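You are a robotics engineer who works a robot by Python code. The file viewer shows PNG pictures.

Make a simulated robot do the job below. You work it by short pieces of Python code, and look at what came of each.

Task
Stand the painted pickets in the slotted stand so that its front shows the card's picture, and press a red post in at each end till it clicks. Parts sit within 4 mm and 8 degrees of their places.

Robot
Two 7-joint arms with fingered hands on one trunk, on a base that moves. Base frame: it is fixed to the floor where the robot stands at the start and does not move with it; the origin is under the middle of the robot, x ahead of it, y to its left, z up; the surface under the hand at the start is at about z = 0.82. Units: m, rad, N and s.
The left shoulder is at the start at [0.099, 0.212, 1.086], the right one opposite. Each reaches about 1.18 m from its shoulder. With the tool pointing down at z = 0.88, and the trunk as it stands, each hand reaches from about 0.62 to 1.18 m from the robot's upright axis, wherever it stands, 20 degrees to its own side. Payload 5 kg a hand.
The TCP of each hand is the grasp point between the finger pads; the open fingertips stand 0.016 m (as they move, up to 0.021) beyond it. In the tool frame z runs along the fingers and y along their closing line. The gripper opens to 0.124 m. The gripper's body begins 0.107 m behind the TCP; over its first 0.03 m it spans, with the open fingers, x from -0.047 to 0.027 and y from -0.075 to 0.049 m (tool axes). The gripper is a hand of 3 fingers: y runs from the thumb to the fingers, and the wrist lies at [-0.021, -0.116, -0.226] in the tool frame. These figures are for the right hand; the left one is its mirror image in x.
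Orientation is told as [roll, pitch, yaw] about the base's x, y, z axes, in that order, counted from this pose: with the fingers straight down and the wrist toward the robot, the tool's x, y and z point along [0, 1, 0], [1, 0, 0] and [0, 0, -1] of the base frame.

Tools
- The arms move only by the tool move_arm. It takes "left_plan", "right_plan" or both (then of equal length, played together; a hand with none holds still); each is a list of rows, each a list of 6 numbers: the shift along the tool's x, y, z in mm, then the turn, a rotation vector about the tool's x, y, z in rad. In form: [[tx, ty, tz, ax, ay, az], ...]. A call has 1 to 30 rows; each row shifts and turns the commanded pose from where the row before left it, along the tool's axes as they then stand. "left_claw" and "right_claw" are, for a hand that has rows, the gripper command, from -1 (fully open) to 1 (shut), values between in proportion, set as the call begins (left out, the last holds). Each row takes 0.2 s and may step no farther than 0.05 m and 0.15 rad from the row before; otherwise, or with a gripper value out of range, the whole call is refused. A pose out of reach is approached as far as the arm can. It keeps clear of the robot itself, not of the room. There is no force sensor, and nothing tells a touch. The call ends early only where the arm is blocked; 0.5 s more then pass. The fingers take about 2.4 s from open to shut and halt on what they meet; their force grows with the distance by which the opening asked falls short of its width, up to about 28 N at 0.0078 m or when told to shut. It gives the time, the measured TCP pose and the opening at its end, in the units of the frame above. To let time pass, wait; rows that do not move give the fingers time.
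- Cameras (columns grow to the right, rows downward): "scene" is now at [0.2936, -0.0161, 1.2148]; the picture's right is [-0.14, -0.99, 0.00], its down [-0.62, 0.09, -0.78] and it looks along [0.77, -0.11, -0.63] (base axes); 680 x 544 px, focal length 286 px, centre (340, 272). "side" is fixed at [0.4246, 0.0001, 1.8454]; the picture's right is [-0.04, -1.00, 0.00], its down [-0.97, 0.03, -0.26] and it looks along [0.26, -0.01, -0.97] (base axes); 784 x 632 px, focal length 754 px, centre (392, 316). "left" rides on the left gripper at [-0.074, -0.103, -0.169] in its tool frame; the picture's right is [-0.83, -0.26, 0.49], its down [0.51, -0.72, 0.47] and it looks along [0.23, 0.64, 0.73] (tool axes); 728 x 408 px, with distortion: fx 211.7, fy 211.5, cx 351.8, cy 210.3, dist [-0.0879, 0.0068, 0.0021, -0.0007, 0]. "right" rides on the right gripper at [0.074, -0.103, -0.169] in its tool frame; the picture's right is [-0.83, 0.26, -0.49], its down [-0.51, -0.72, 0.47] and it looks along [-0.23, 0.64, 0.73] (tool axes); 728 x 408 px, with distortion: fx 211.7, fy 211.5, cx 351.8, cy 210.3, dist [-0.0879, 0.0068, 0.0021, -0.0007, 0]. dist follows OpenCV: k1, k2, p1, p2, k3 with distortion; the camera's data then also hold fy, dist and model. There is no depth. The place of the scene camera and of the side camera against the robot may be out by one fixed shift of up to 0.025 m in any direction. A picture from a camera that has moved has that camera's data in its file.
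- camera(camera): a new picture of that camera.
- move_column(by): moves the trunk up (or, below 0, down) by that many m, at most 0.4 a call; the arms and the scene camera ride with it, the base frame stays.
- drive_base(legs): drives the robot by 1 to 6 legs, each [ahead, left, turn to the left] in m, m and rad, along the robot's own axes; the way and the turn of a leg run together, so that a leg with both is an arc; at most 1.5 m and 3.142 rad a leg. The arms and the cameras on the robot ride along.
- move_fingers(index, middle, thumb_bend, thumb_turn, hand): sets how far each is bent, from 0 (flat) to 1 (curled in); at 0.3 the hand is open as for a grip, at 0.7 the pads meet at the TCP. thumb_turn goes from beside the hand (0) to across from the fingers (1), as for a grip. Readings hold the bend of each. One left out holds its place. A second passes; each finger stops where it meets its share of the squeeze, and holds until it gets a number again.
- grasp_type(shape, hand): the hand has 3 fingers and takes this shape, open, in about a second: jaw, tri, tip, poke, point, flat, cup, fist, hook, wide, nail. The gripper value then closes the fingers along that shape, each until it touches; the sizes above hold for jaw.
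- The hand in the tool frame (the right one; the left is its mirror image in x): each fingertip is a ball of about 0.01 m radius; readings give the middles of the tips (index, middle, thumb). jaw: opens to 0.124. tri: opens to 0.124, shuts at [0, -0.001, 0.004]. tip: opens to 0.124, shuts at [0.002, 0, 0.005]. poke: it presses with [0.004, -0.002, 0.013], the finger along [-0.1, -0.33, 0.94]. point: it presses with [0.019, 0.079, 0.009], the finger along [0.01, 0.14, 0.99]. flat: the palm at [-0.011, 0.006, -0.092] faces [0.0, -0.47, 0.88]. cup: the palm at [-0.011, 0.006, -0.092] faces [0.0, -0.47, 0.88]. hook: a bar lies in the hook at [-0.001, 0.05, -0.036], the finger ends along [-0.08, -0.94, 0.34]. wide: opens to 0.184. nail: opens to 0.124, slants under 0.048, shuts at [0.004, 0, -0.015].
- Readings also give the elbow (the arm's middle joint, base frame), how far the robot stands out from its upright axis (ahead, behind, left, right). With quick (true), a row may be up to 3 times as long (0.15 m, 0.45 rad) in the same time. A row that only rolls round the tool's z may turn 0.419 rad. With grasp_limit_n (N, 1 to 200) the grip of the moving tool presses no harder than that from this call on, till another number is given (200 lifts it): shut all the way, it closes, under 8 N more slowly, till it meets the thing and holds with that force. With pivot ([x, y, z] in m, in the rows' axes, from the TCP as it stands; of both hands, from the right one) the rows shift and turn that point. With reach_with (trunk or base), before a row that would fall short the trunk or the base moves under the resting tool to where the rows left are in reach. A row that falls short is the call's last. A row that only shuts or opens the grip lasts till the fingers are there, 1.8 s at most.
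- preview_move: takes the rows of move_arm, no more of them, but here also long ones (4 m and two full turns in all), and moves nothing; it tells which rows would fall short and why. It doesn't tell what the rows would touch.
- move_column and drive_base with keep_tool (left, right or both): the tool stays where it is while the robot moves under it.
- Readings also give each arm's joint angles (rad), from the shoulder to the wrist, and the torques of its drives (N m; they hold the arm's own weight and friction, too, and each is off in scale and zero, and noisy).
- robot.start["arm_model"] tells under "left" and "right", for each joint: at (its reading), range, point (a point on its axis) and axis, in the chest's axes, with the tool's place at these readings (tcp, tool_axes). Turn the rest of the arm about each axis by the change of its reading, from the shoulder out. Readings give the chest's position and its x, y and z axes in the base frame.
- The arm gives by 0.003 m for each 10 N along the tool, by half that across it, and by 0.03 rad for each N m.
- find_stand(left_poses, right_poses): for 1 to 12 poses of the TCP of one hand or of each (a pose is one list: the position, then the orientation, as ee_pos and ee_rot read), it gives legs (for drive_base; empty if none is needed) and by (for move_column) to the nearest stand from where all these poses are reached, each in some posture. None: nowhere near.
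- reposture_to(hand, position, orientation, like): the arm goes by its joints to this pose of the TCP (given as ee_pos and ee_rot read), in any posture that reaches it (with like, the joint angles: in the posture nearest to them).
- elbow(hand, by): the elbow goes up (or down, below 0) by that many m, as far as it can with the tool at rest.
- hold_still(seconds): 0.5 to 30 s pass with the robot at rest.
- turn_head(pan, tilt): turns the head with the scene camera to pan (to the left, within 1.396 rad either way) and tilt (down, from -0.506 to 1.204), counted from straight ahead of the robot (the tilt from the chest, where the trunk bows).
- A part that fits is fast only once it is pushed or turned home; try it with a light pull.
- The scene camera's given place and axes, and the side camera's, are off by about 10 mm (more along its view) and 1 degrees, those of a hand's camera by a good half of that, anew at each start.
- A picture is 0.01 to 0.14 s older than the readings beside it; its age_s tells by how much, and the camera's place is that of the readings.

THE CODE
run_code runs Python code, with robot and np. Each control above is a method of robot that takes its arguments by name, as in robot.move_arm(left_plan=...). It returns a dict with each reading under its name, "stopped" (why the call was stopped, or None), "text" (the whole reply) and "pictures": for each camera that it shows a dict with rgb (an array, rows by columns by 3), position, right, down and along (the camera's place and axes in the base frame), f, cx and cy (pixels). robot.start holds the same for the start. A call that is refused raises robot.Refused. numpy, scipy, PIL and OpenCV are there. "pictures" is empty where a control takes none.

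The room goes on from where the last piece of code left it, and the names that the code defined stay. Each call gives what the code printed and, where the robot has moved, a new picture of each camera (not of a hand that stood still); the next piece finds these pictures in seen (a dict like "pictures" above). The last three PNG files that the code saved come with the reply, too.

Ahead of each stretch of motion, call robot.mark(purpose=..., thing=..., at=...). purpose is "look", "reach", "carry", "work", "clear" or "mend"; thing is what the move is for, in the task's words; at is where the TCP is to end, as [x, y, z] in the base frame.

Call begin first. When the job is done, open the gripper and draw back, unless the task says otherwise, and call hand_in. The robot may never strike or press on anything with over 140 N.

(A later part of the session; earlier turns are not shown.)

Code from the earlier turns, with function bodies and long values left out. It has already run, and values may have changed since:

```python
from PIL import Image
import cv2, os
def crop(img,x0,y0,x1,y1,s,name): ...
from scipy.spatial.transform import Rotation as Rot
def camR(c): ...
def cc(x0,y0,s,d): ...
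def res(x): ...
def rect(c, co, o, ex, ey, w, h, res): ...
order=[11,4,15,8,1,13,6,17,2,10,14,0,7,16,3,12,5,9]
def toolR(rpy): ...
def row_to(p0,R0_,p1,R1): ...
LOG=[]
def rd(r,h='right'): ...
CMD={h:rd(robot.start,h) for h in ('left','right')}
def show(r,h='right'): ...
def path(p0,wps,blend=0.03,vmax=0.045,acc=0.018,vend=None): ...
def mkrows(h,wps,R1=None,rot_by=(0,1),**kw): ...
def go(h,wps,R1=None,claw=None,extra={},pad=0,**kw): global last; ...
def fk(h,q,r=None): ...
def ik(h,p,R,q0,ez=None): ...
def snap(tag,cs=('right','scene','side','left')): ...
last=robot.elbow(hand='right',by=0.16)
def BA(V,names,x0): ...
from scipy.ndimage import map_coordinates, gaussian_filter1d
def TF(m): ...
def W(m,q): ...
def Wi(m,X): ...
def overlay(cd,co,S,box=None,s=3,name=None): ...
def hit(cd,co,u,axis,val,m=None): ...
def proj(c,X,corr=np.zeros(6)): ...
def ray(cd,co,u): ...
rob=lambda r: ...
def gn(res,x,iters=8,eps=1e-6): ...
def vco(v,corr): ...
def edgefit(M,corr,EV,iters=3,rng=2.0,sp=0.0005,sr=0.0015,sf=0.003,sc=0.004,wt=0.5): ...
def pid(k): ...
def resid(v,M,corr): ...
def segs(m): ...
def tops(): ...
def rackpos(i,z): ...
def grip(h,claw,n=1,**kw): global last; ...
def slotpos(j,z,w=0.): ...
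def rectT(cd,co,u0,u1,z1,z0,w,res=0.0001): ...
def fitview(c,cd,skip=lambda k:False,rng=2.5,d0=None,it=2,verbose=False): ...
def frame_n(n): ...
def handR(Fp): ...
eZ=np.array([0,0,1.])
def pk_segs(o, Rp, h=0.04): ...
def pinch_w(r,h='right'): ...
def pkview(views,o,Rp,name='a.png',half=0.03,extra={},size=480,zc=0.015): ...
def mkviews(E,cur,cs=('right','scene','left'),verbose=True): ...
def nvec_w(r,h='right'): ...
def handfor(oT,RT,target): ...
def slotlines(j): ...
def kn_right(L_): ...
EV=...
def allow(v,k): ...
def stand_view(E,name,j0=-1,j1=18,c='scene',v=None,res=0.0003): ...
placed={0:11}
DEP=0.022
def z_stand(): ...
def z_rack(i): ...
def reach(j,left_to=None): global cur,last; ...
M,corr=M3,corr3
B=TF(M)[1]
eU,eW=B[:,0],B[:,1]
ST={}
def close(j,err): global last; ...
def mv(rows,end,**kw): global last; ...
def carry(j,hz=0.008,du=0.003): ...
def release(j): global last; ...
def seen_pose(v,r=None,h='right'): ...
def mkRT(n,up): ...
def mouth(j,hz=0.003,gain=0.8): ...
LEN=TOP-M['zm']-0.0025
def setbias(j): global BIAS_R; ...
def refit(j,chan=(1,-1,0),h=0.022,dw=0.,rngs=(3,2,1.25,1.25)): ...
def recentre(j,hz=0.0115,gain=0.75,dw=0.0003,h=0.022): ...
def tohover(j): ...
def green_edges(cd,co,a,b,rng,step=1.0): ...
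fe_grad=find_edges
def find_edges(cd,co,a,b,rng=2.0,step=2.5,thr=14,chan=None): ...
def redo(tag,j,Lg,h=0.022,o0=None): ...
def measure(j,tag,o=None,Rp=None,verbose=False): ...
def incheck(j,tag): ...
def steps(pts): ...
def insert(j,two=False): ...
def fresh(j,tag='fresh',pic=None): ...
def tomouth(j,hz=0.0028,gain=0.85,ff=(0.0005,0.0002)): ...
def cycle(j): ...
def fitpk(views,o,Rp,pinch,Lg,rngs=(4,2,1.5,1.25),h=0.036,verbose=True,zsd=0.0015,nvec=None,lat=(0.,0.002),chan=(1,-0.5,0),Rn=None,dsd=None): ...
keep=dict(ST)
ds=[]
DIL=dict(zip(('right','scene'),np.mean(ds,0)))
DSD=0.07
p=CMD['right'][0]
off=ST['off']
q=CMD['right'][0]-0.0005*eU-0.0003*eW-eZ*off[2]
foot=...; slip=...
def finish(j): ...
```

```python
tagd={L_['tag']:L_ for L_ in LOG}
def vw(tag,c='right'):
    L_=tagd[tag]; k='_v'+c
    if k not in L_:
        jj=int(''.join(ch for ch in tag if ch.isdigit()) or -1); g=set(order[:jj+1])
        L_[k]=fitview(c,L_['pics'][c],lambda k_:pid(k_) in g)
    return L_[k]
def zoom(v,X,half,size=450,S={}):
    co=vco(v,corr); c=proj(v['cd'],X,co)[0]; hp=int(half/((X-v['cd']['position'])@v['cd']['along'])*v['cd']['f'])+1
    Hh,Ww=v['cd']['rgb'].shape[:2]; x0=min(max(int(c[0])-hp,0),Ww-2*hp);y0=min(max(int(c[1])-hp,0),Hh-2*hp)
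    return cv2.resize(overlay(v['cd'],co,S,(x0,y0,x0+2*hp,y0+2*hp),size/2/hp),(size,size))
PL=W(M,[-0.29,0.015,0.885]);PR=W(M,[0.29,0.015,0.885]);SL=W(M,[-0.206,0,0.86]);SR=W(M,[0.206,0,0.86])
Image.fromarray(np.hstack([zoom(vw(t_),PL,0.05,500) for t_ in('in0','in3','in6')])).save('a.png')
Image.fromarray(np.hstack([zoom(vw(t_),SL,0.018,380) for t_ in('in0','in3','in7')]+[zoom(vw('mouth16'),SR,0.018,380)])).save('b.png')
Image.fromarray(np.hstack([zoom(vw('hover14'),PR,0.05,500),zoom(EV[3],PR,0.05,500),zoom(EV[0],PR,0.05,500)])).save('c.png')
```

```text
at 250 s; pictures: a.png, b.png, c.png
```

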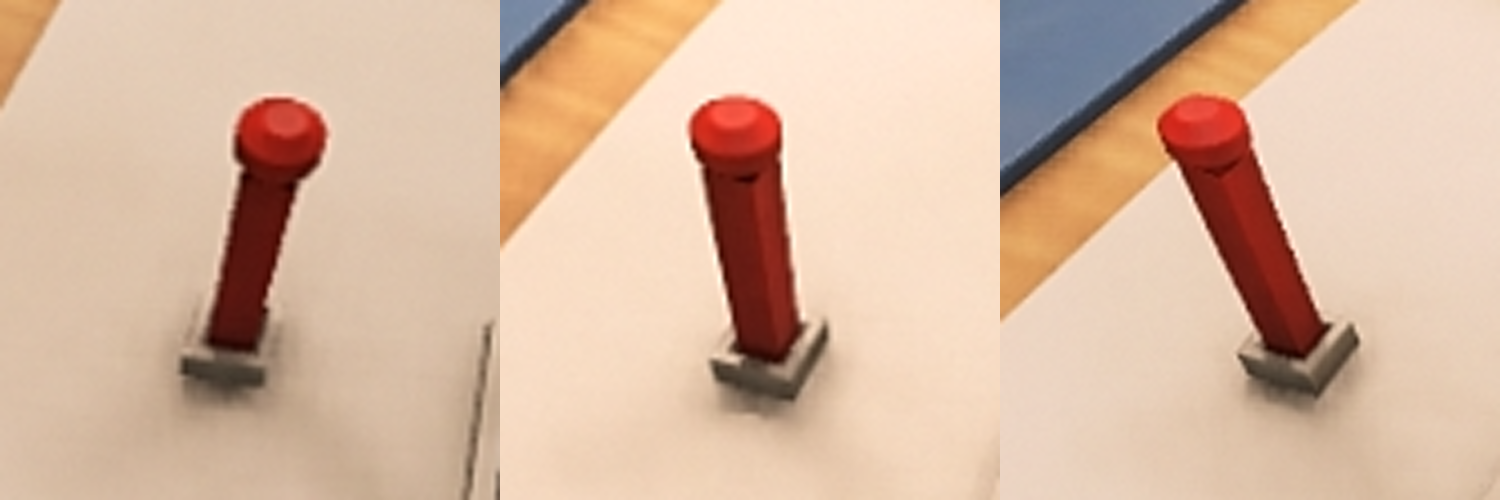

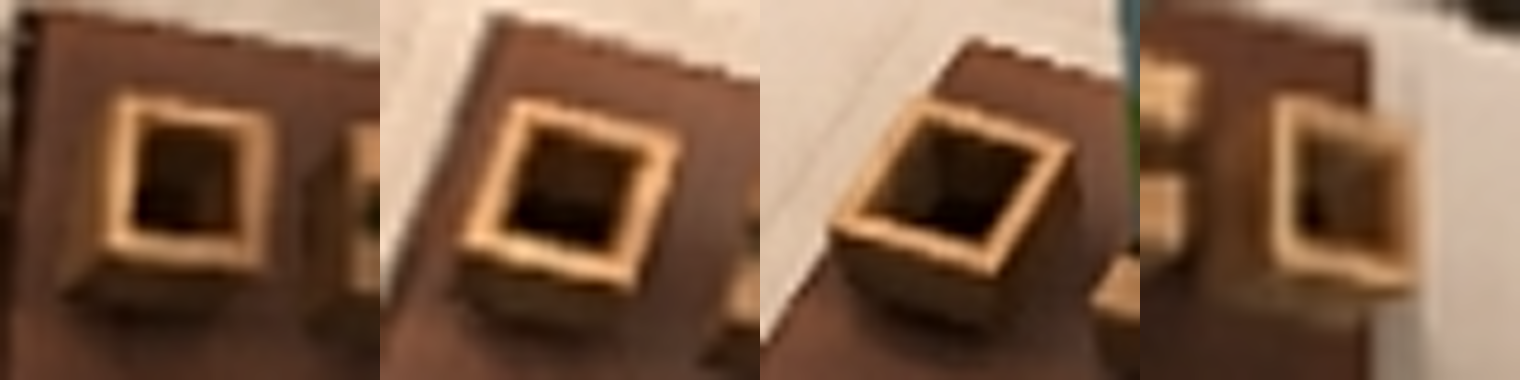

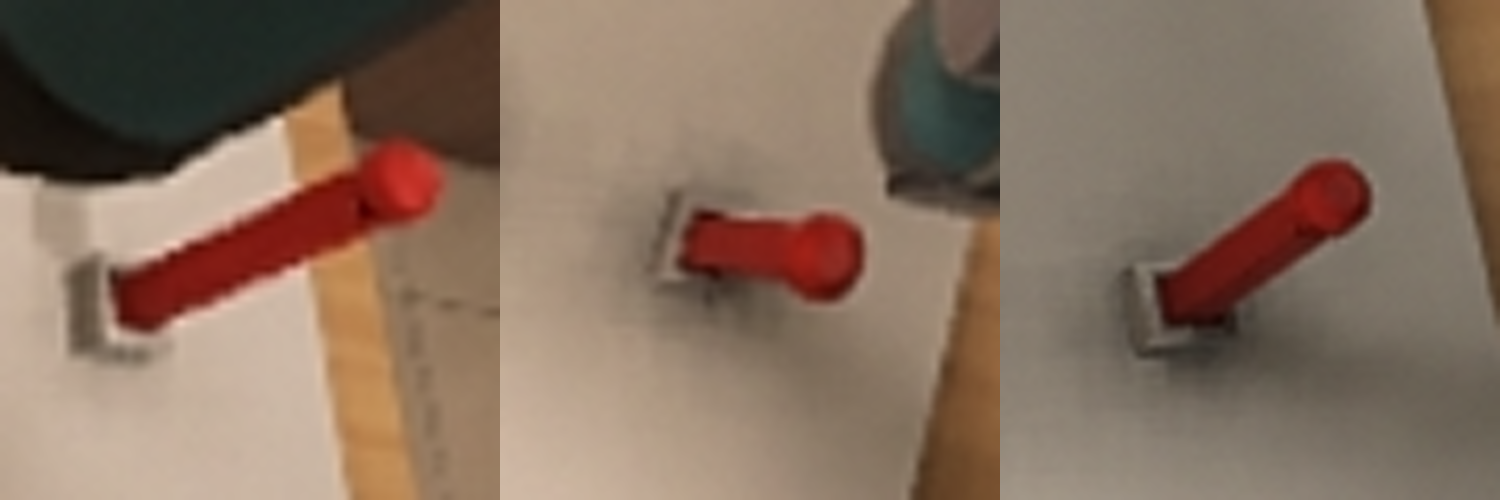

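```python
def level_edges(cd,co,a,b,rng,key,chan,lv0,fgmin,bgmax,step=1.5,inn=(28,17),outn=(14,21)):
    g=cd.setdefault(key,cd['rgb'].astype(np.float32)@np.array(chan,np.float32))
    pa,pb=proj(cd,[a,b],co); n=int(max(2,np.linalg.norm(pb-pa)/step)); ts=(np.arange(n)+.5)/n
    p=proj(cd,a+ts[:,None]*(b-a),co); t=(pb-pa)/np.linalg.norm(pb-pa); nn=np.array([-t[1],t[0]]); ks=np.arange(-rng-3,rng+3.01,0.1); out=[]
    for j in range(n):
        q=p[j]-0.5+ks[:,None,None]*nn+np.array([-.5,0,.5])[None,:,None]*t
        pr=map_coordinates(g,[q[...,1],q[...,0]],order=1).mean(1)
        c=[i for i in range(30,len(ks)-31) if pr[i]>=lv0>pr[i+1]]
        if not c: continue
        i=min(c,key=lambda i:abs(ks[i])); fg=pr[i-inn[0]:i-inn[1]].mean(); bg=pr[i+outn[0]:i+outn[1]].mean()
        if fg<fgmin or bg>bgmax: continue
        lv=0.5*(fg+bg); c=[k for k in range(i-12,i+14) if pr[k]>=lv>pr[k+1]]
        if not c: continue
        k=c[0]; out.append((ts[j],p[j]+nn*(ks[k]+0.1*(pr[k]-lv)/(pr[k]-pr[k+1])),nn))
    return out
red_edges=lambda cd,co,a,b,rng: level_edges(cd,co,a,b,rng,'_r',(1,-1.5,0),32,42,24,inn=(24,14),outn=(16,24))
CORN=np.array([[-1,-1],[1,-1],[1,1],[-1,1]])
def post_local(v,o,Rp,a,z0,z1,bottom):
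    # silhouette edges of the shaft in unit corner coordinates: (cx,cy,z) pairs, inside on the left hand
    cd=v['cd']; co=vco(v,corr); mid=(z0+z1)/2
    P_=proj(cd,o+np.c_[CORN*a,np.full(4,mid)]@Rp.T,co); ax=proj(cd,[o+Rp[:,2]*(mid-0.005),o+Rp[:,2]*(mid+0.005)],co); d=ax[0]-ax[1]; n=np.array([-d[1],d[0]])
    s_=P_@n; il,ir=np.argmax(s_),np.argmin(s_); S=[(np.r_[CORN[il],z1],np.r_[CORN[il],z0]),(np.r_[CORN[ir],z0],np.r_[CORN[ir],z1])]
    if bottom:
        k=il
        while k!=ir:
            c0,c1=CORN[k],CORN[(k+1)%4]; k=(k+1)%4
            if np.linalg.norm(np.diff(proj(cd,o+np.c_[np.array([c0,c1])*a,[0,0]]@Rp.T,co),axis=0))>3: S.append((np.r_[c0*.8+c1*.2,0],np.r_[c0*.2+c1*.8,0]))
    return S
def fitpost(views,o,Rp,a,z0,z1,bottom=False,rngs=(4,2,1.5),prior=None,fit_a=False,rsd=0.05):
    x=np.zeros(7); o0,Rp0=o.copy(),Rp.copy(); pose=lambda x:(o0+x[:3],Rot.from_rotvec(x[3:6]).as_matrix()@Rp0,a+x[6])
    Wd=lambda q,o,Rp,a:o+(np.atleast_2d(q)*[a,a,1])@Rp.T
    for rng in rngs:
        o,Rp,aa=pose(x); D=[]
        for v in views:
            rows=[(q0+e[0]*(q1-q0),e[1],e[2],k) for k,(q0,q1) in enumerate(post_local(v,o,Rp,aa,z0,z1,bottom)) for e in red_edges(v['cd'],vco(v,corr),Wd(q0,o,Rp,aa)[0],Wd(q1,o,Rp,aa)[0],rng)]
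            D.append([np.array(q) for q in zip(*rows)] if rows else None)
        def res(x,split=False):
            o,Rp,aa=pose(x); r=[((proj(v['cd'],Wd(d[0],o,Rp,aa),vco(v,corr))-d[1])*d[2]).sum(1) for v,d in zip(views,D) if d is not None]
            if split: return r
            return np.concatenate([0.5*rob(q/(0.4 if rng<2 else 1.5)) for q in r]+[x[:3]/0.02,x[3:6]/rsd,[x[6]/(0.002 if fit_a else 0.0002)],prior(o,Rp) if prior else [x[2]/0.0001]])
        x,H=gn(res,x)
    o,Rp,aa=pose(x); info=[(np.bincount(d[3]).tolist(),round(float(np.median(np.abs(r))),2)) for d,r in zip([d for d in D if d is not None],res(x,True))]
    return o,Rp,aa,np.sqrt(np.diag(np.linalg.inv(H))),info
def tri(lst):
    A_=np.zeros((3,3));b_=np.zeros(3)
    for v,u in lst:
        p,d=ray(v['cd'],vco(v,corr),u); Q=np.eye(3)-np.outer(d,d); A_+=Q;b_+=Q@p
    return np.linalg.solve(A_,b_)
POST={}
for nm,u0,views in [('L',-0.29,[vw('in0'),vw('in3'),vw('in6'),EV[0],EV[1]]),('R',0.29,[vw('hover14'),vw('hover11'),EV[3],EV[0],EV[1]])]:
    o,Rp,aa,sd,info=fitpost(views,W(M,[u0,0.015,M['zm']]),B.copy(),0.005,0.02,0.07,fit_a=True)
    print(nm,Wi(M,o),Wi(M,o+Rp[:,2]*0.075),np.degrees(Rot.from_matrix(B.T@Rp).as_rotvec()).round(1),aa,(sd*1000).round(1),info); POST[nm]=(o,Rp,aa)
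def box(o,Rp,a,z): 
    c=[o+Rp@np.r_[k*a,z] for k in CORN]; return {f'{z}{i}':(c[i],c[(i+1)%4]) for i in range(4)}
o,Rp,aa=POST['L']; S={}
for z in(0.08,): S.update(box(o,Rp,aa,z))
for z in(0.085,0.09,0.095,0.1): S[f'x{z}']=(o+Rp@[-0.002,0,z],o+Rp@[0.002,0,z])
Image.fromarray(np.hstack([zoom(v,o+eZ*0.083,0.02,450,S) for v in(vw('in0'),vw('in6'),vw('in7'))])).save('a.png')
ims=[]
for sg,vv in((-1,[vw('in0'),vw('in3'),EV[0]]),(1,[vw('mouth16'),EV[3],EV[0]])):
    c=W(M,[sg*0.2063,0,M['zr']]); ims.append(np.hstack([zoom(v,c,0.015,400,box(c,B,0.0085,0)) for v in vv]))
Image.fromarray(np.vstack(ims)).save('b.png')
```

```text
L [-0.29    0.0157  0.8319] [-0.2896  0.0163  0.9069] [-0.5  0.3 -1. ] 0.004692288436916678 [ 0.6  0.5  0.1  9.8 11.4 26.6  0.1] [([16, 16], 0.08), ([17, 17], 0.08), ([22, 21], 0.04), ([6, 5], 0.34), ([16, 16], 0.41)]
R [0.2912 0.0161 0.8319] [0.2909 0.0162 0.9069] [-0.1 -0.3 -0.6] 0.004467794190826198 [ 1.1  1.7  0.1 32.5 22.2 46.9  0.1] [([13, 14], 0.15), ([14, 14], 0.22), ([5, 6], 0.69), ([10, 10], 0.31), ([15, 15], 0.13)]
at 250 s; pictures: a.png, b.png
```

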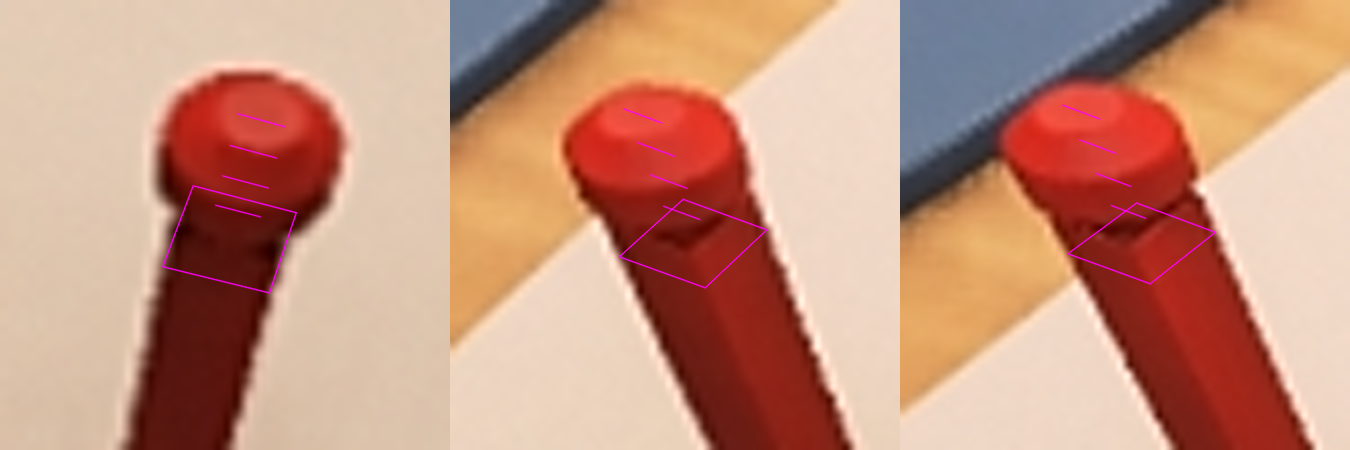

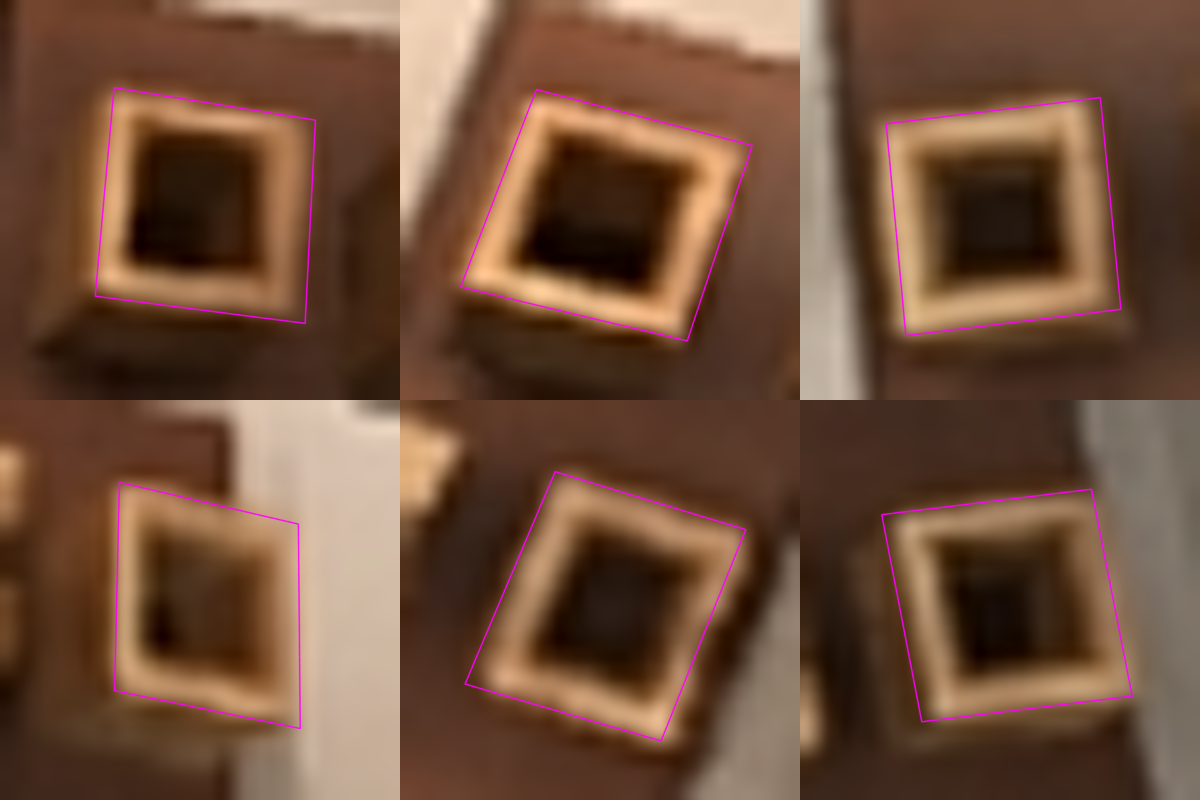

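```python
RTP=mkRT([0.15,0.985,0.09],[0,0.09,-0.996]); RP=B@RTP.T; PINP=np.array([0.0016,-0.0022,0.0042]); OPENP=0.45; ZP=0.074
POSTXY={'L':(-0.2900,0.0160),'R':(0.2908,0.0161)}; SOCK={'L':W(M,[-0.2064,0,M['zr']]),'R':W(M,[0.2066,0,M['zr']])}
gp=W(M,[*POSTXY['R'],M['zm']+ZP]); tgt=gp-RP@PINP-B@np.array([-0.001,0.0005,0.002])
robot.mark(purpose='reach',thing='right red post',at=tgt.tolist())
p=CMD['right'][0]
rows,end=mkrows('right',[np.r_[p[:2],0.985],np.r_[tgt[:2],0.985],tgt],RP,rot_by=(0.25,0.75),blend=0.022,acc=0.012); mv(rows,end,right_claw=OPENP)
e=snap('prePR',('right','scene')); vs=mkviews(e['pics'],None,('right','scene')); p,R=seen_pose(vs[0])
print('post-pinch',((gp-p-R@PINP)@B*1000).round(1),'seen-cmd',((p-CMD['right'][0])@B*1000).round(1),last['right_elbow'],last['right_opening'],last['right_fingertips'])
o,Rp,aa,sd,info=fitpost(vs,W(M,[*POSTXY['R'],M['zm']]),B.copy(),0.0046,0.018,0.05,rsd=0.01); print(Wi(M,o+Rp[:,2]*ZP),info,(sd*1000).round(1))
Image.fromarray(np.hstack([zoom(v,gp-0.02*eZ,0.045,450) for v in vs])).save('a.png')
stand_view(e['pics'],'b.png',-2,19,v=vs[1],res=0.00033);
```

```text
right 112 0.31 [-0.3  0.2 -0.6  0.3  0.2  1.7]
scene 301 0.14 [-0.   0.2 -0.2  0.2 -0.   0.3]
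post-pinch [-0.5  1.2  0.2] seen-cmd [-0.6 -0.7  1.8] [0.1829, -0.685, 1.1044] 0.031 [[0.0006, 0.0266, 0.0056], [-0.0132, -0.0034, -0.0569], [-0.0004, -0.0281, 0.0033]]
[0.2875 0.0128 0.9059] [([10, 10], 0.09), ([9, 9], 0.21)] [ 1.6  1.2  0.1  9.4  9.7 10.   0.1]
at 252 s; pictures: scene, right, side, a.png, b.png
```

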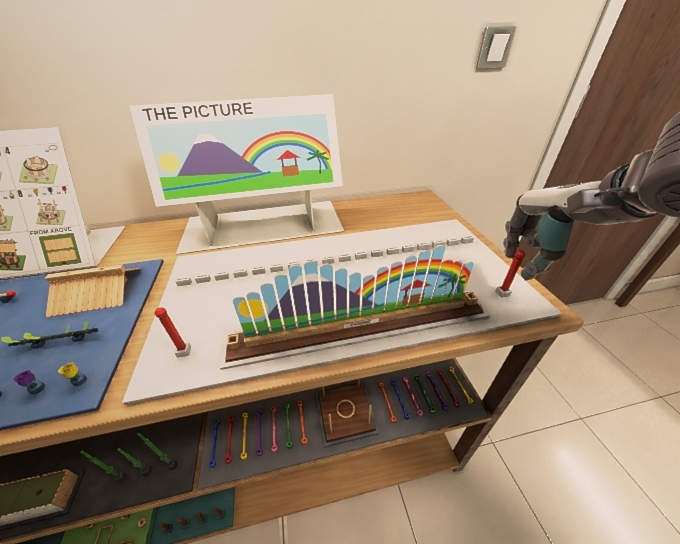

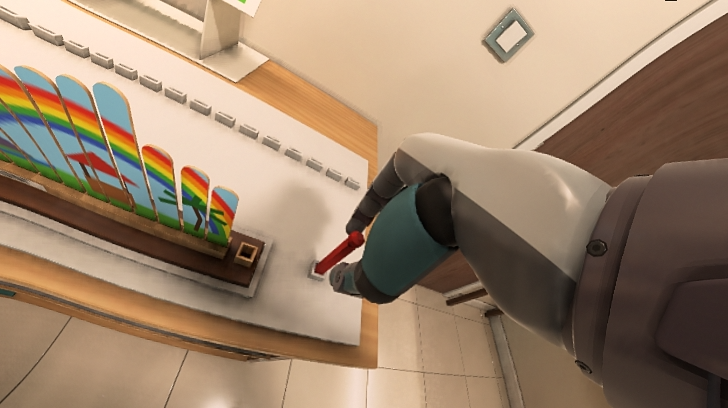

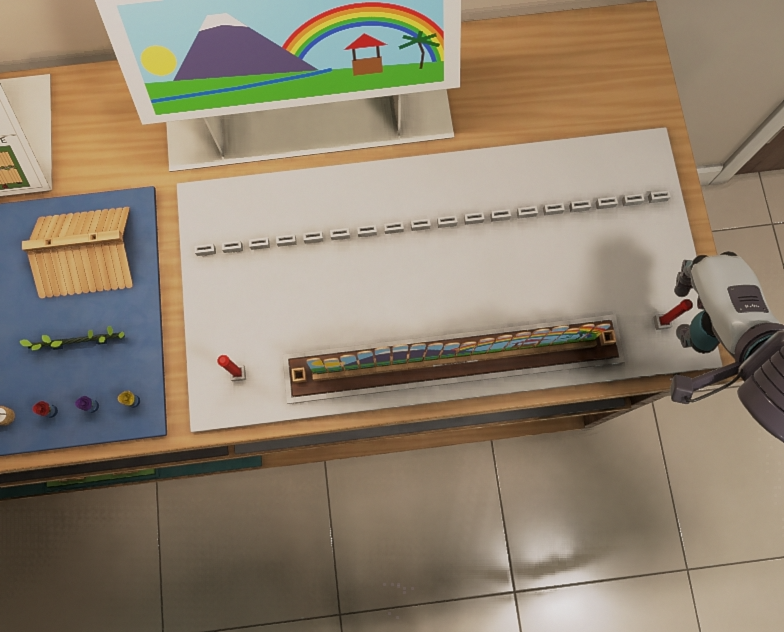

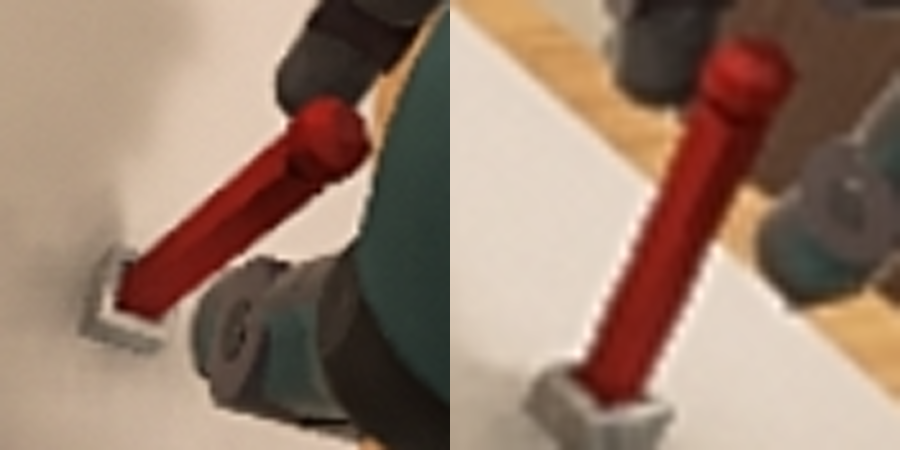

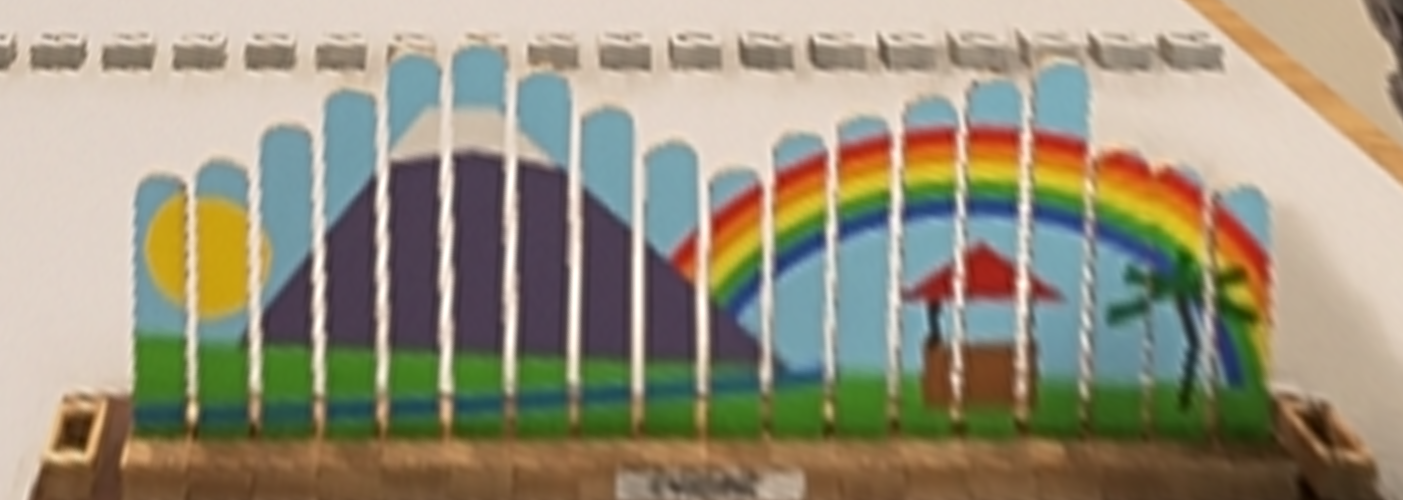

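```python
def postS(o,Rp,a=0.0047,zb=0.002,ztop=0.1):
    S=box(o,Rp,a,zb)
    for i,k in enumerate(CORN): S[f'v{i}']=(o+Rp@np.r_[k*a,zb],o+Rp@np.r_[k*a,zb+0.03])
    for z,r_ in((ztop-0.005,0.0072),(ztop,0.003)):
        c=[o+Rp@[r_*np.cos(t),r_*np.sin(t),z] for t in np.linspace(0,2*np.pi,13)]
        for i in range(12): S[f'c{z}{i}']=(c[i],c[i+1])
    return S
sd_=robot.camera(camera='side')['pictures']['side']; vside=dict(c='side',cd=sd_,d=EV[0]['d'])
o=W(M,[*POSTXY['R'],M['zm']]); p,R=seen_pose(vs[0]); S=postS(o,B)
for k,t_ in enumerate(np.array(last['right_fingertips'])[[0,2]]): c=p+R@t_; S[f't{k}a']=(c-0.003*eU,c+0.003*eU); S[f't{k}b']=(c-0.003*eW,c+0.003*eW)
Image.fromarray(np.hstack([zoom(v,gp-0.01*eZ,0.045,500,S) for v in vs+[vside]])).save('a.png')
```

```text
at 252 s; pictures: a.png
```

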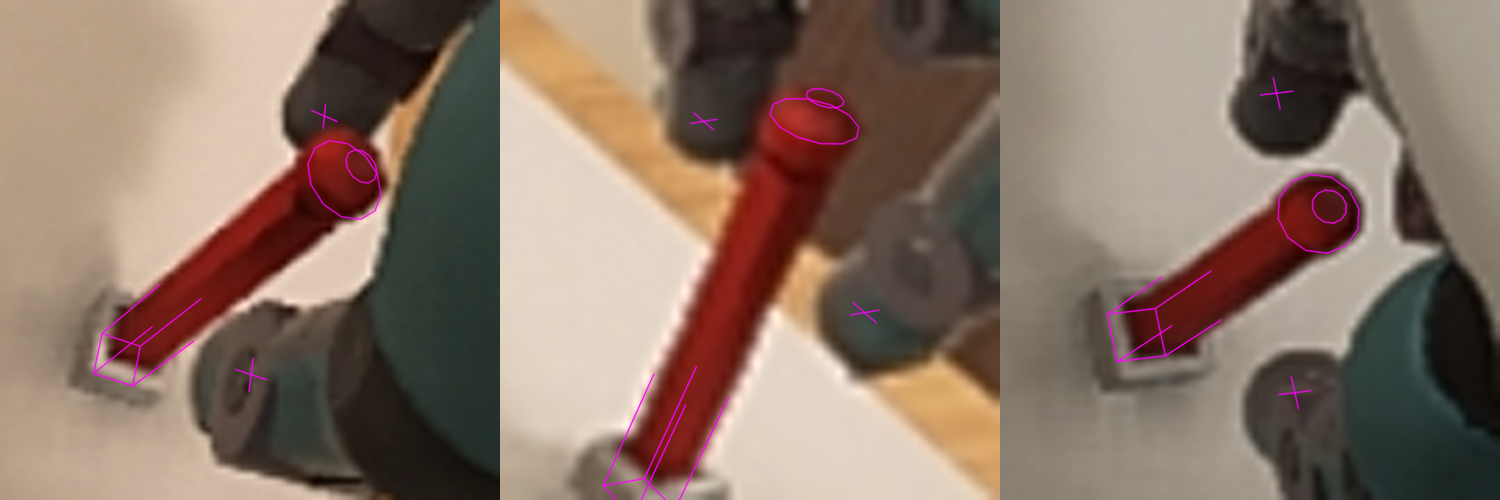

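```python
p=CMD['right'][0]; rows,end=mkrows('right',[p-0.0012*eU+0.0023*eW]); mv(rows+[[0.]*6]*8,end,right_claw=1.0)
t=np.array(last['right_fingertips']); print(last['time'],last['right_opening'],(t*1000).round(1).tolist(),last['right_bend'])
e=snap('shutPR',('right','scene','side')); vs=mkviews(e['pics'],None,('right','scene')); vside=dict(c='side',cd=e['pics']['side'],d=EV[0]['d'])
Image.fromarray(np.hstack([zoom(v,gp-0.01*eZ,0.045,450,postS(o,B)) for v in vs+[vside]])).save('a.png')
```

```text
254.5 0.0033 [[4.1, 9.6, 4.9], [-12.4, -5.0, -67.5], [-0.8, -14.0, 2.9]] [0.69, 0.99, 0.67, 1.0]
right 107 0.26 [-0.3 -0.  -0.4  0.2  0.5  1.1]
scene 302 0.13 [-0.   0.2 -0.1  0.1  0.1  0.3]
at 254 s; pictures: scene, right, side, a.png
```

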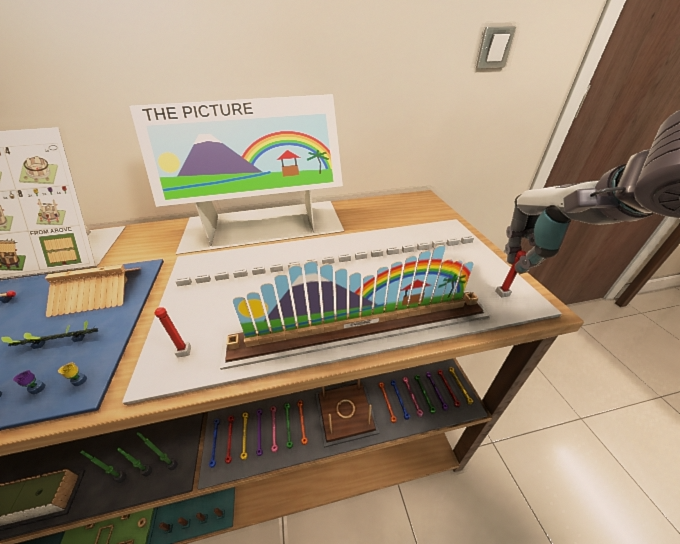

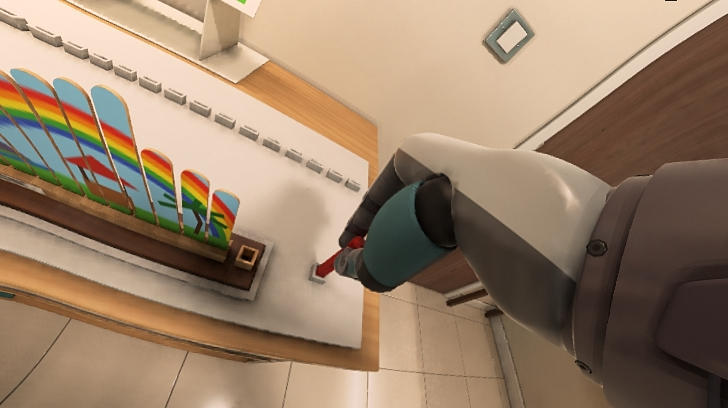

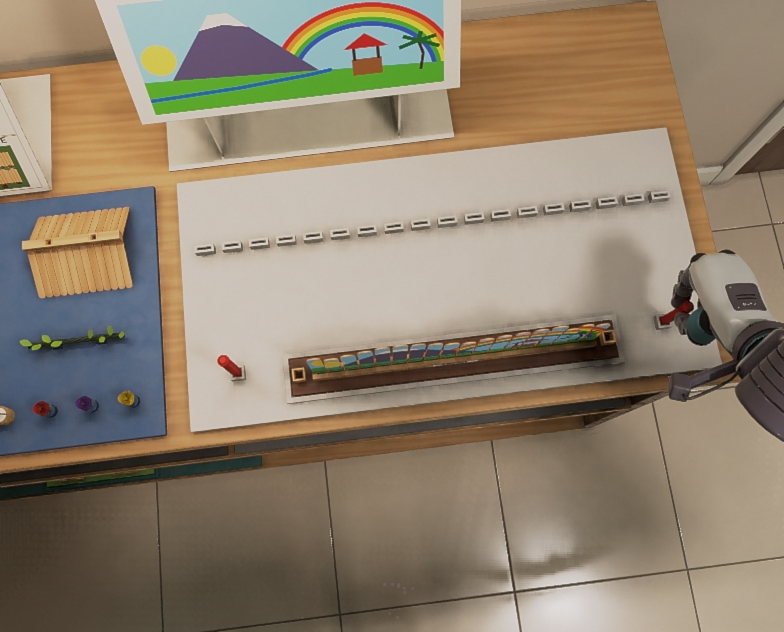

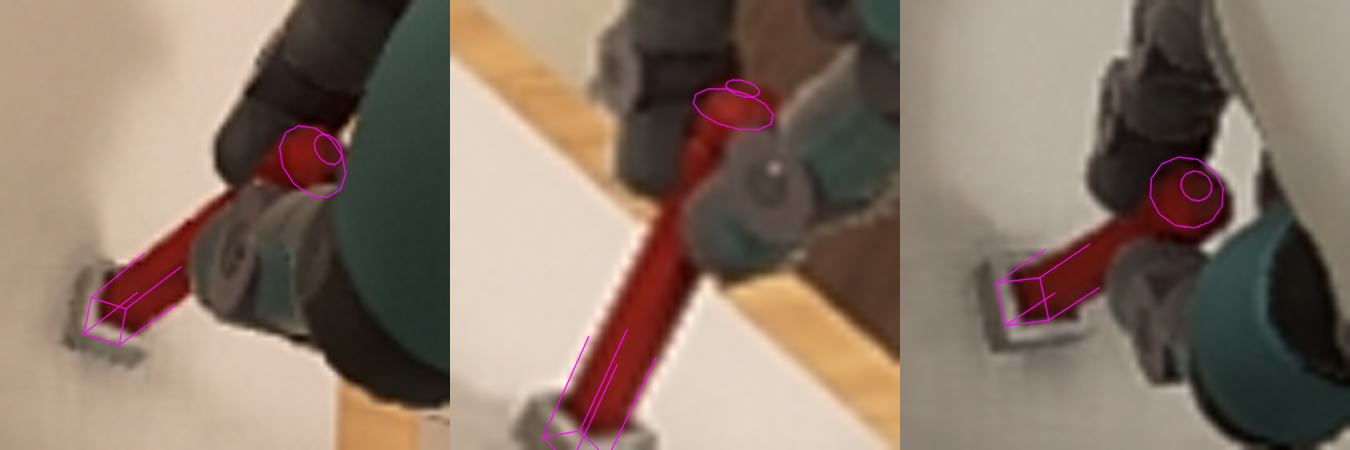

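```python
def sockview(v,nm,use=(0,1,2,3),a=0.0084):
    # shift this view so that the model's socket lies on the socket in the picture
    c=SOCK[nm]; S=list(box(c,B,a,0).values()); cd=v['cd']
    for it,rng in enumerate((2,1.25)):
        rows=[]
        for k in use:
            A_,B_=S[k]; A2,B2=A_*.88+B_*.12,A_*.12+B_*.88
            rows+=[(A2+e[0]*(B2-A2),e[1],e[2],k) for e in fe_grad(cd,vco(v,corr),A2,B2,rng,1.0,12,(-1/1.7,-1/1.7,-0.5/1.7))]
        if len(rows)<4: return 'few'
        X,U,N,K=[np.array(q) for q in zip(*rows)]; d0=v['d'].copy()
        f=lambda x:((proj(cd,X,corr[v['c']]+np.r_[d0+np.r_[x,0,0,0,0],0,0,0])-U)*N).sum(1)
        x,H=gn(lambda x:np.r_[0.5*rob(f(x)/0.4),x/0.0008],np.zeros(2)); v['d']=d0+np.r_[x,0,0,0,0]
        if it==0: first=x.copy()
    return ((first+x)*1000).round(1).tolist(),np.bincount(K,minlength=4).tolist(),[round(float(np.median(f(x)[K==k])),2) if (K==k).any() else None for k in range(4)]
PS=dict(Lg=ZP-0.002)
def postmeas(nm,tag,use_r=(0,1,3),use_s=(0,1),pic='a.png',bottom=True,z0=0.003,z1=0.04):
    e=snap(tag+nm,('right','scene')); vs=mkviews(e['pics'],None,('right','scene'),verbose=False)
    print(' socket shift',sockview(vs[0],nm,use_r),sockview(vs[1],nm,use_s))
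    p,R=seen_pose(vs[0]); pin=p+R@PINP; o0=p+R@PS['oT']
    prior=lambda o,Rp:(Rp.T@(pin-o)-[0,0,PS['Lg']])/[0.0015,0.001,0.0012]
    o,Rp,aa,sd,info=fitpost(vs,o0,R@PS['RT'],0.0046,z0,z1,bottom,prior=prior,rsd=0.06)
    off=(o-SOCK[nm])@B; rot=np.degrees(Rot.from_matrix(B.T@Rp).as_rotvec())
    print(tag,nm,'t',last['time'],last['stopped'],'foot uwz mm',(off*1000).round(1),'rot',rot.round(1),'vs predicted',((o-o0)@B*1000).round(1),'pinch in post',(Rp.T@(pin-o)*1000).round(1),'sd',(sd[:6]*1000).round(1),info,'seen-cmd',((p-CMD['right'][0])@B*1000).round(1),(np.array(last['right_fingertips'])[[0,2]]*1000).round(1).tolist())
    PS.update(o=o,Rp=Rp,oT=R.T@(o-p),RT=R.T@Rp,off=off,rot=rot,vs=vs,p=p,R=R)
    S=postS(o,Rp,zb=0,ztop=0.098); S.update({'s'+k:s_ for k,s_ in box(SOCK[nm],B,0.0084,0).items()})
    if pic: Image.fromarray(np.hstack([zoom(v,(o+SOCK[nm])/2+0.006*eZ,0.024,500,S) for v in vs])).save(pic)
    return off
PS['RT']=RTP.copy(); PS['oT']=PINP-RTP[:,2]*PS['Lg']
ph=SOCK['R']+0.014*eZ+0.001*eU-RP@PS['oT']-B@np.array([-0.001,-0.0005,0.002])
robot.mark(purpose='carry',thing='right red post',at=(ph-0.03*eZ).tolist())
p,R=CMD['right']; q=p+0.0015*eW-0.0007*eU
pre=[[float(x) for x in row_to(a_,R,b_,R)] for a_,b_ in((p,q+0.001*eZ),(q+0.001*eZ,q+0.005*eZ))]; CMD['right']=(q+0.005*eZ,R)
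rows,end=mkrows('right',[np.r_[q[:2],ph[2]+0.012],ph+0.012*eZ,ph],blend=0.018,acc=0.008); mv(pre+rows,end)
off=postmeas('R','hover')
```

```text
socket shift ([-0.0, -0.0], [9, 0, 0, 9], [0.01, None, None, 0.04]) few
hover R t 257.0 None foot uwz mm [ 2.9 -2.  15.7] rot [-1.3 -0.1 -0. ] vs predicted [ 1.5 -2.6  0.3] pinch in post [-1.5  0.7 71.7] sd [ 0.9  0.8  1.  19.2 18.2 58.5] [([11, 11, 2, 2], 0.15), ([7, 11, 2, 2], 0.21)] seen-cmd [-0.7 -0.2  3.4] [[4.1, 9.6, 4.9], [0.0, -13.9, 3.5]]
at 257 s; pictures: scene, right, side, a.png
```

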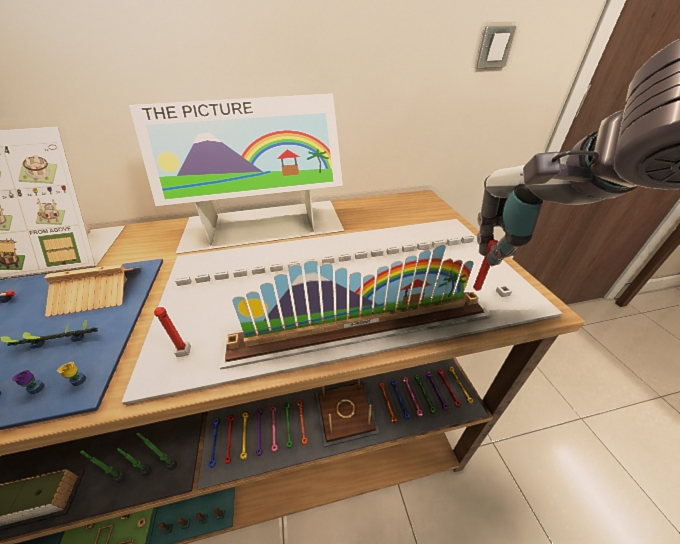

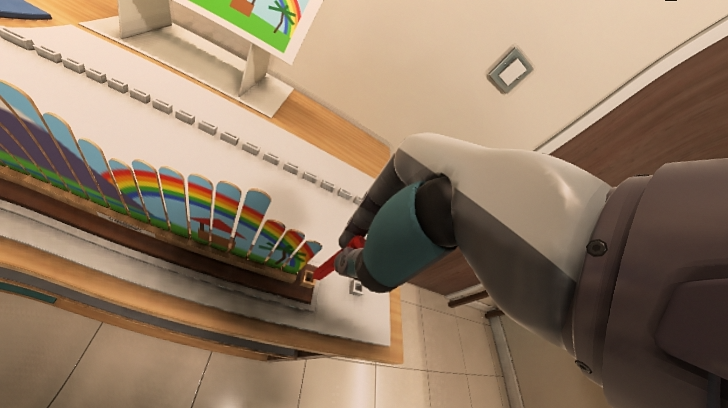

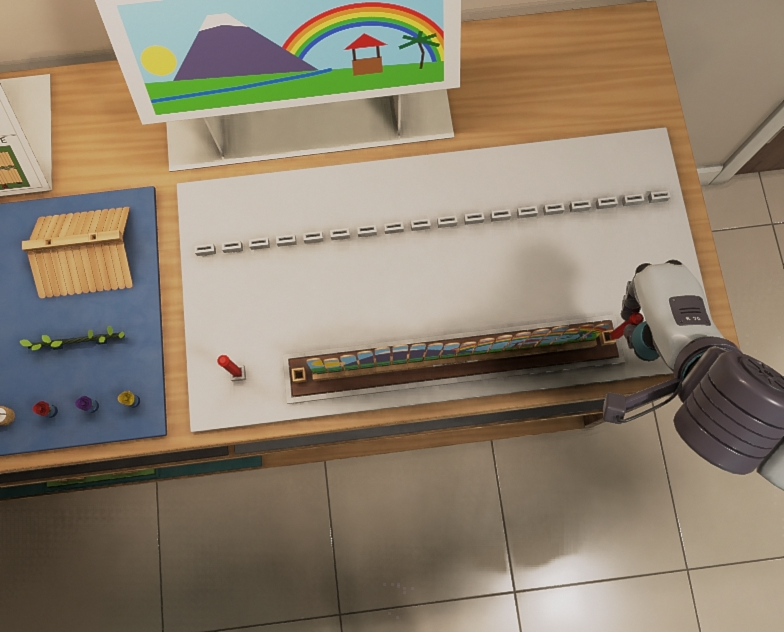

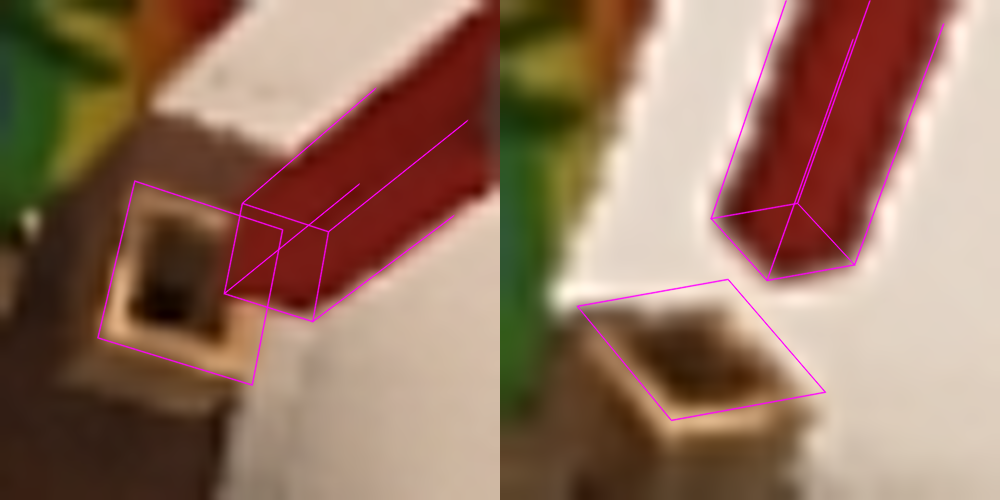

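```python
def postto(nm,hz,gain=0.8,ff=(0.0003,0.0),k=1.0):
    o,Rp=PS['o'],PS['Rp']; rv=Rot.from_matrix(B@Rp.T).as_rotvec()*gain; rv[2]*=0.5; dR=Rot.from_rotvec(rv*(np.linalg.norm(rv)>0.012)).as_matrix()
    p,R=CMD['right']; tg=SOCK[nm]+hz*eZ+ff[0]*eU+ff[1]*eW; tg[:2]=o[:2]+k*(tg-o)[:2]; p1=tg+dR@(p-o); drop=p[2]-p1[2]
    rows,end=mkrows('right',[p1+eZ*max(0.0,drop*0.55),p1],dR@R,rot_by=(0,0.55),blend=0.002,acc=0.003); mv(rows,end)
postto('R',0.0035); off=postmeas('R','mouth',use_r=(0,3))
```

```text
socket shift ([0.1, 0.3], [4, 0, 0, 10], [0.03, None, None, -0.0]) few
mouth R t 258.1 None foot uwz mm [-2.  -0.7  2. ] rot [-1.3  0.5  0.2] vs predicted [-1.  -1.1 -0.4] pinch in post [-0.9  0.5 72.2] sd [ 0.9  0.7  1.1 18.1 17.9 58.4] [([12, 12, 2, 2], 0.2), ([7, 11, 2, 2], 0.42)] seen-cmd [-1.6  0.1  2.3] [[4.1, 9.6, 4.9], [0.0, -13.9, 3.5]]
at 258 s; pictures: scene, right, side, a.png
```

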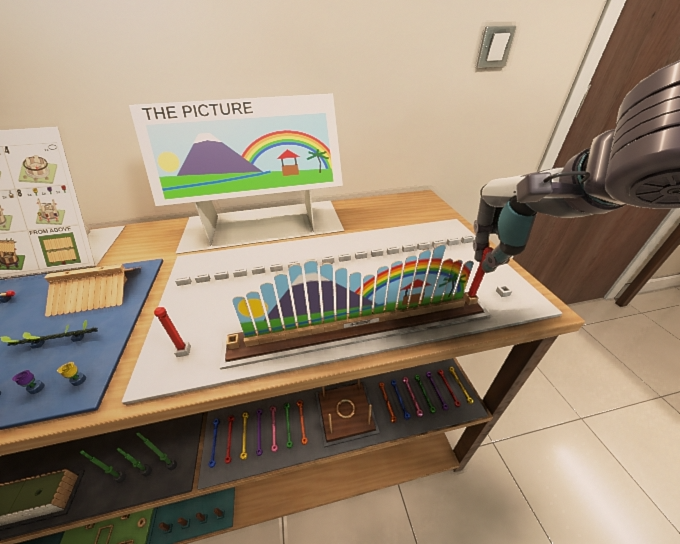

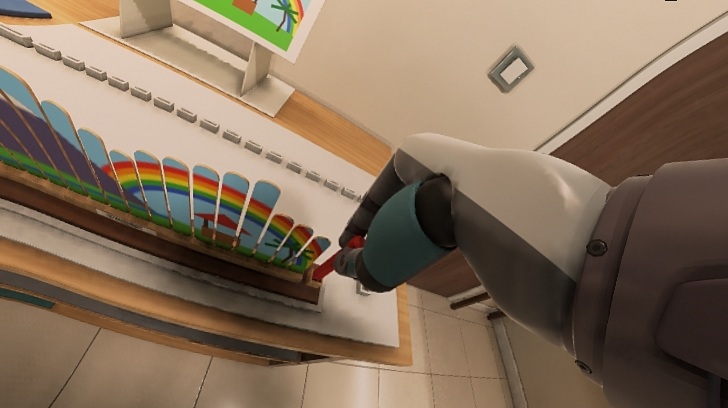

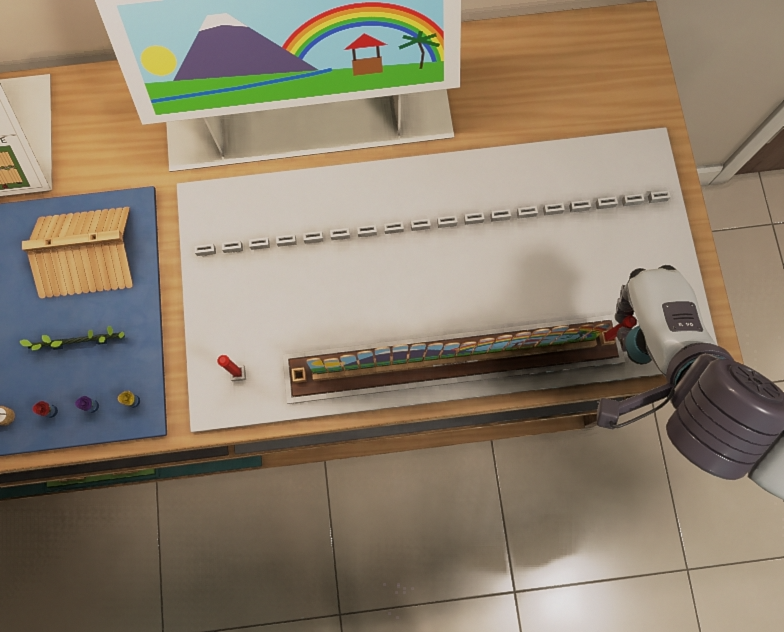

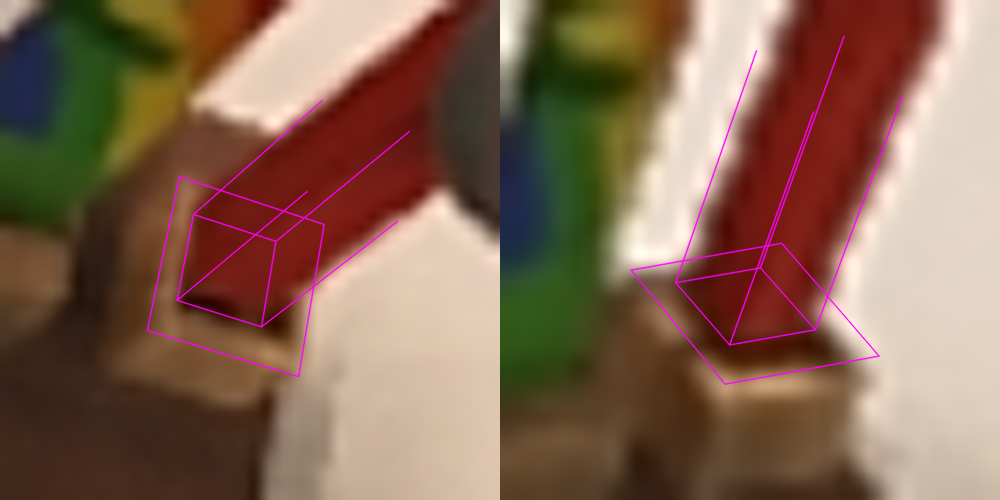

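```python
def handstate(nm,tag,pic='a.png'):
    e=snap(tag+nm,('right','scene')); vs=mkviews(e['pics'],None,('right','scene'),verbose=False); p,R=seen_pose(vs[0])
    o=p+R@PS['oT']; Rp=R@PS['RT']; print(tag,nm,'t',last['time'],last['stopped'],'foot if no slip',((o-SOCK[nm])@B*1000).round(1),'seen-cmd',((p-CMD['right'][0])@B*1000).round(1),'tips',(np.array(last['right_fingertips'])[[0,2]]*1000).round(1).tolist(),'torques',last['right_joint torques'])
    PS['vs2']=vs; PS['p2']=p
    if pic: Image.fromarray(np.hstack([zoom(v,o+0.052*eZ,0.06,500,postS(o,Rp,zb=0,ztop=0.098)) for v in vs])).save(pic)
    return (o-SOCK[nm])@B
p=CMD['right'][0]; q=p+0.0012*eU+0.0002*eW-0.0023*eZ; QR=q.copy()
steps([q+0.0018*eZ,q,q-0.003*eZ,q-0.006*eZ]); handstate('R','part')
```

```text
part R t 259.2 None foot if no slip [-0.3  0.6 -6.1] seen-cmd [-1.1  1.1  2.5] tips [[4.1, 9.6, 4.9], [0.0, -13.9, 3.5]] torques [20.28, -8.86, 16.77, -3.03, -1.17, -0.62, -0.01]
at 259 s; pictures: scene, right, side, a.png
```

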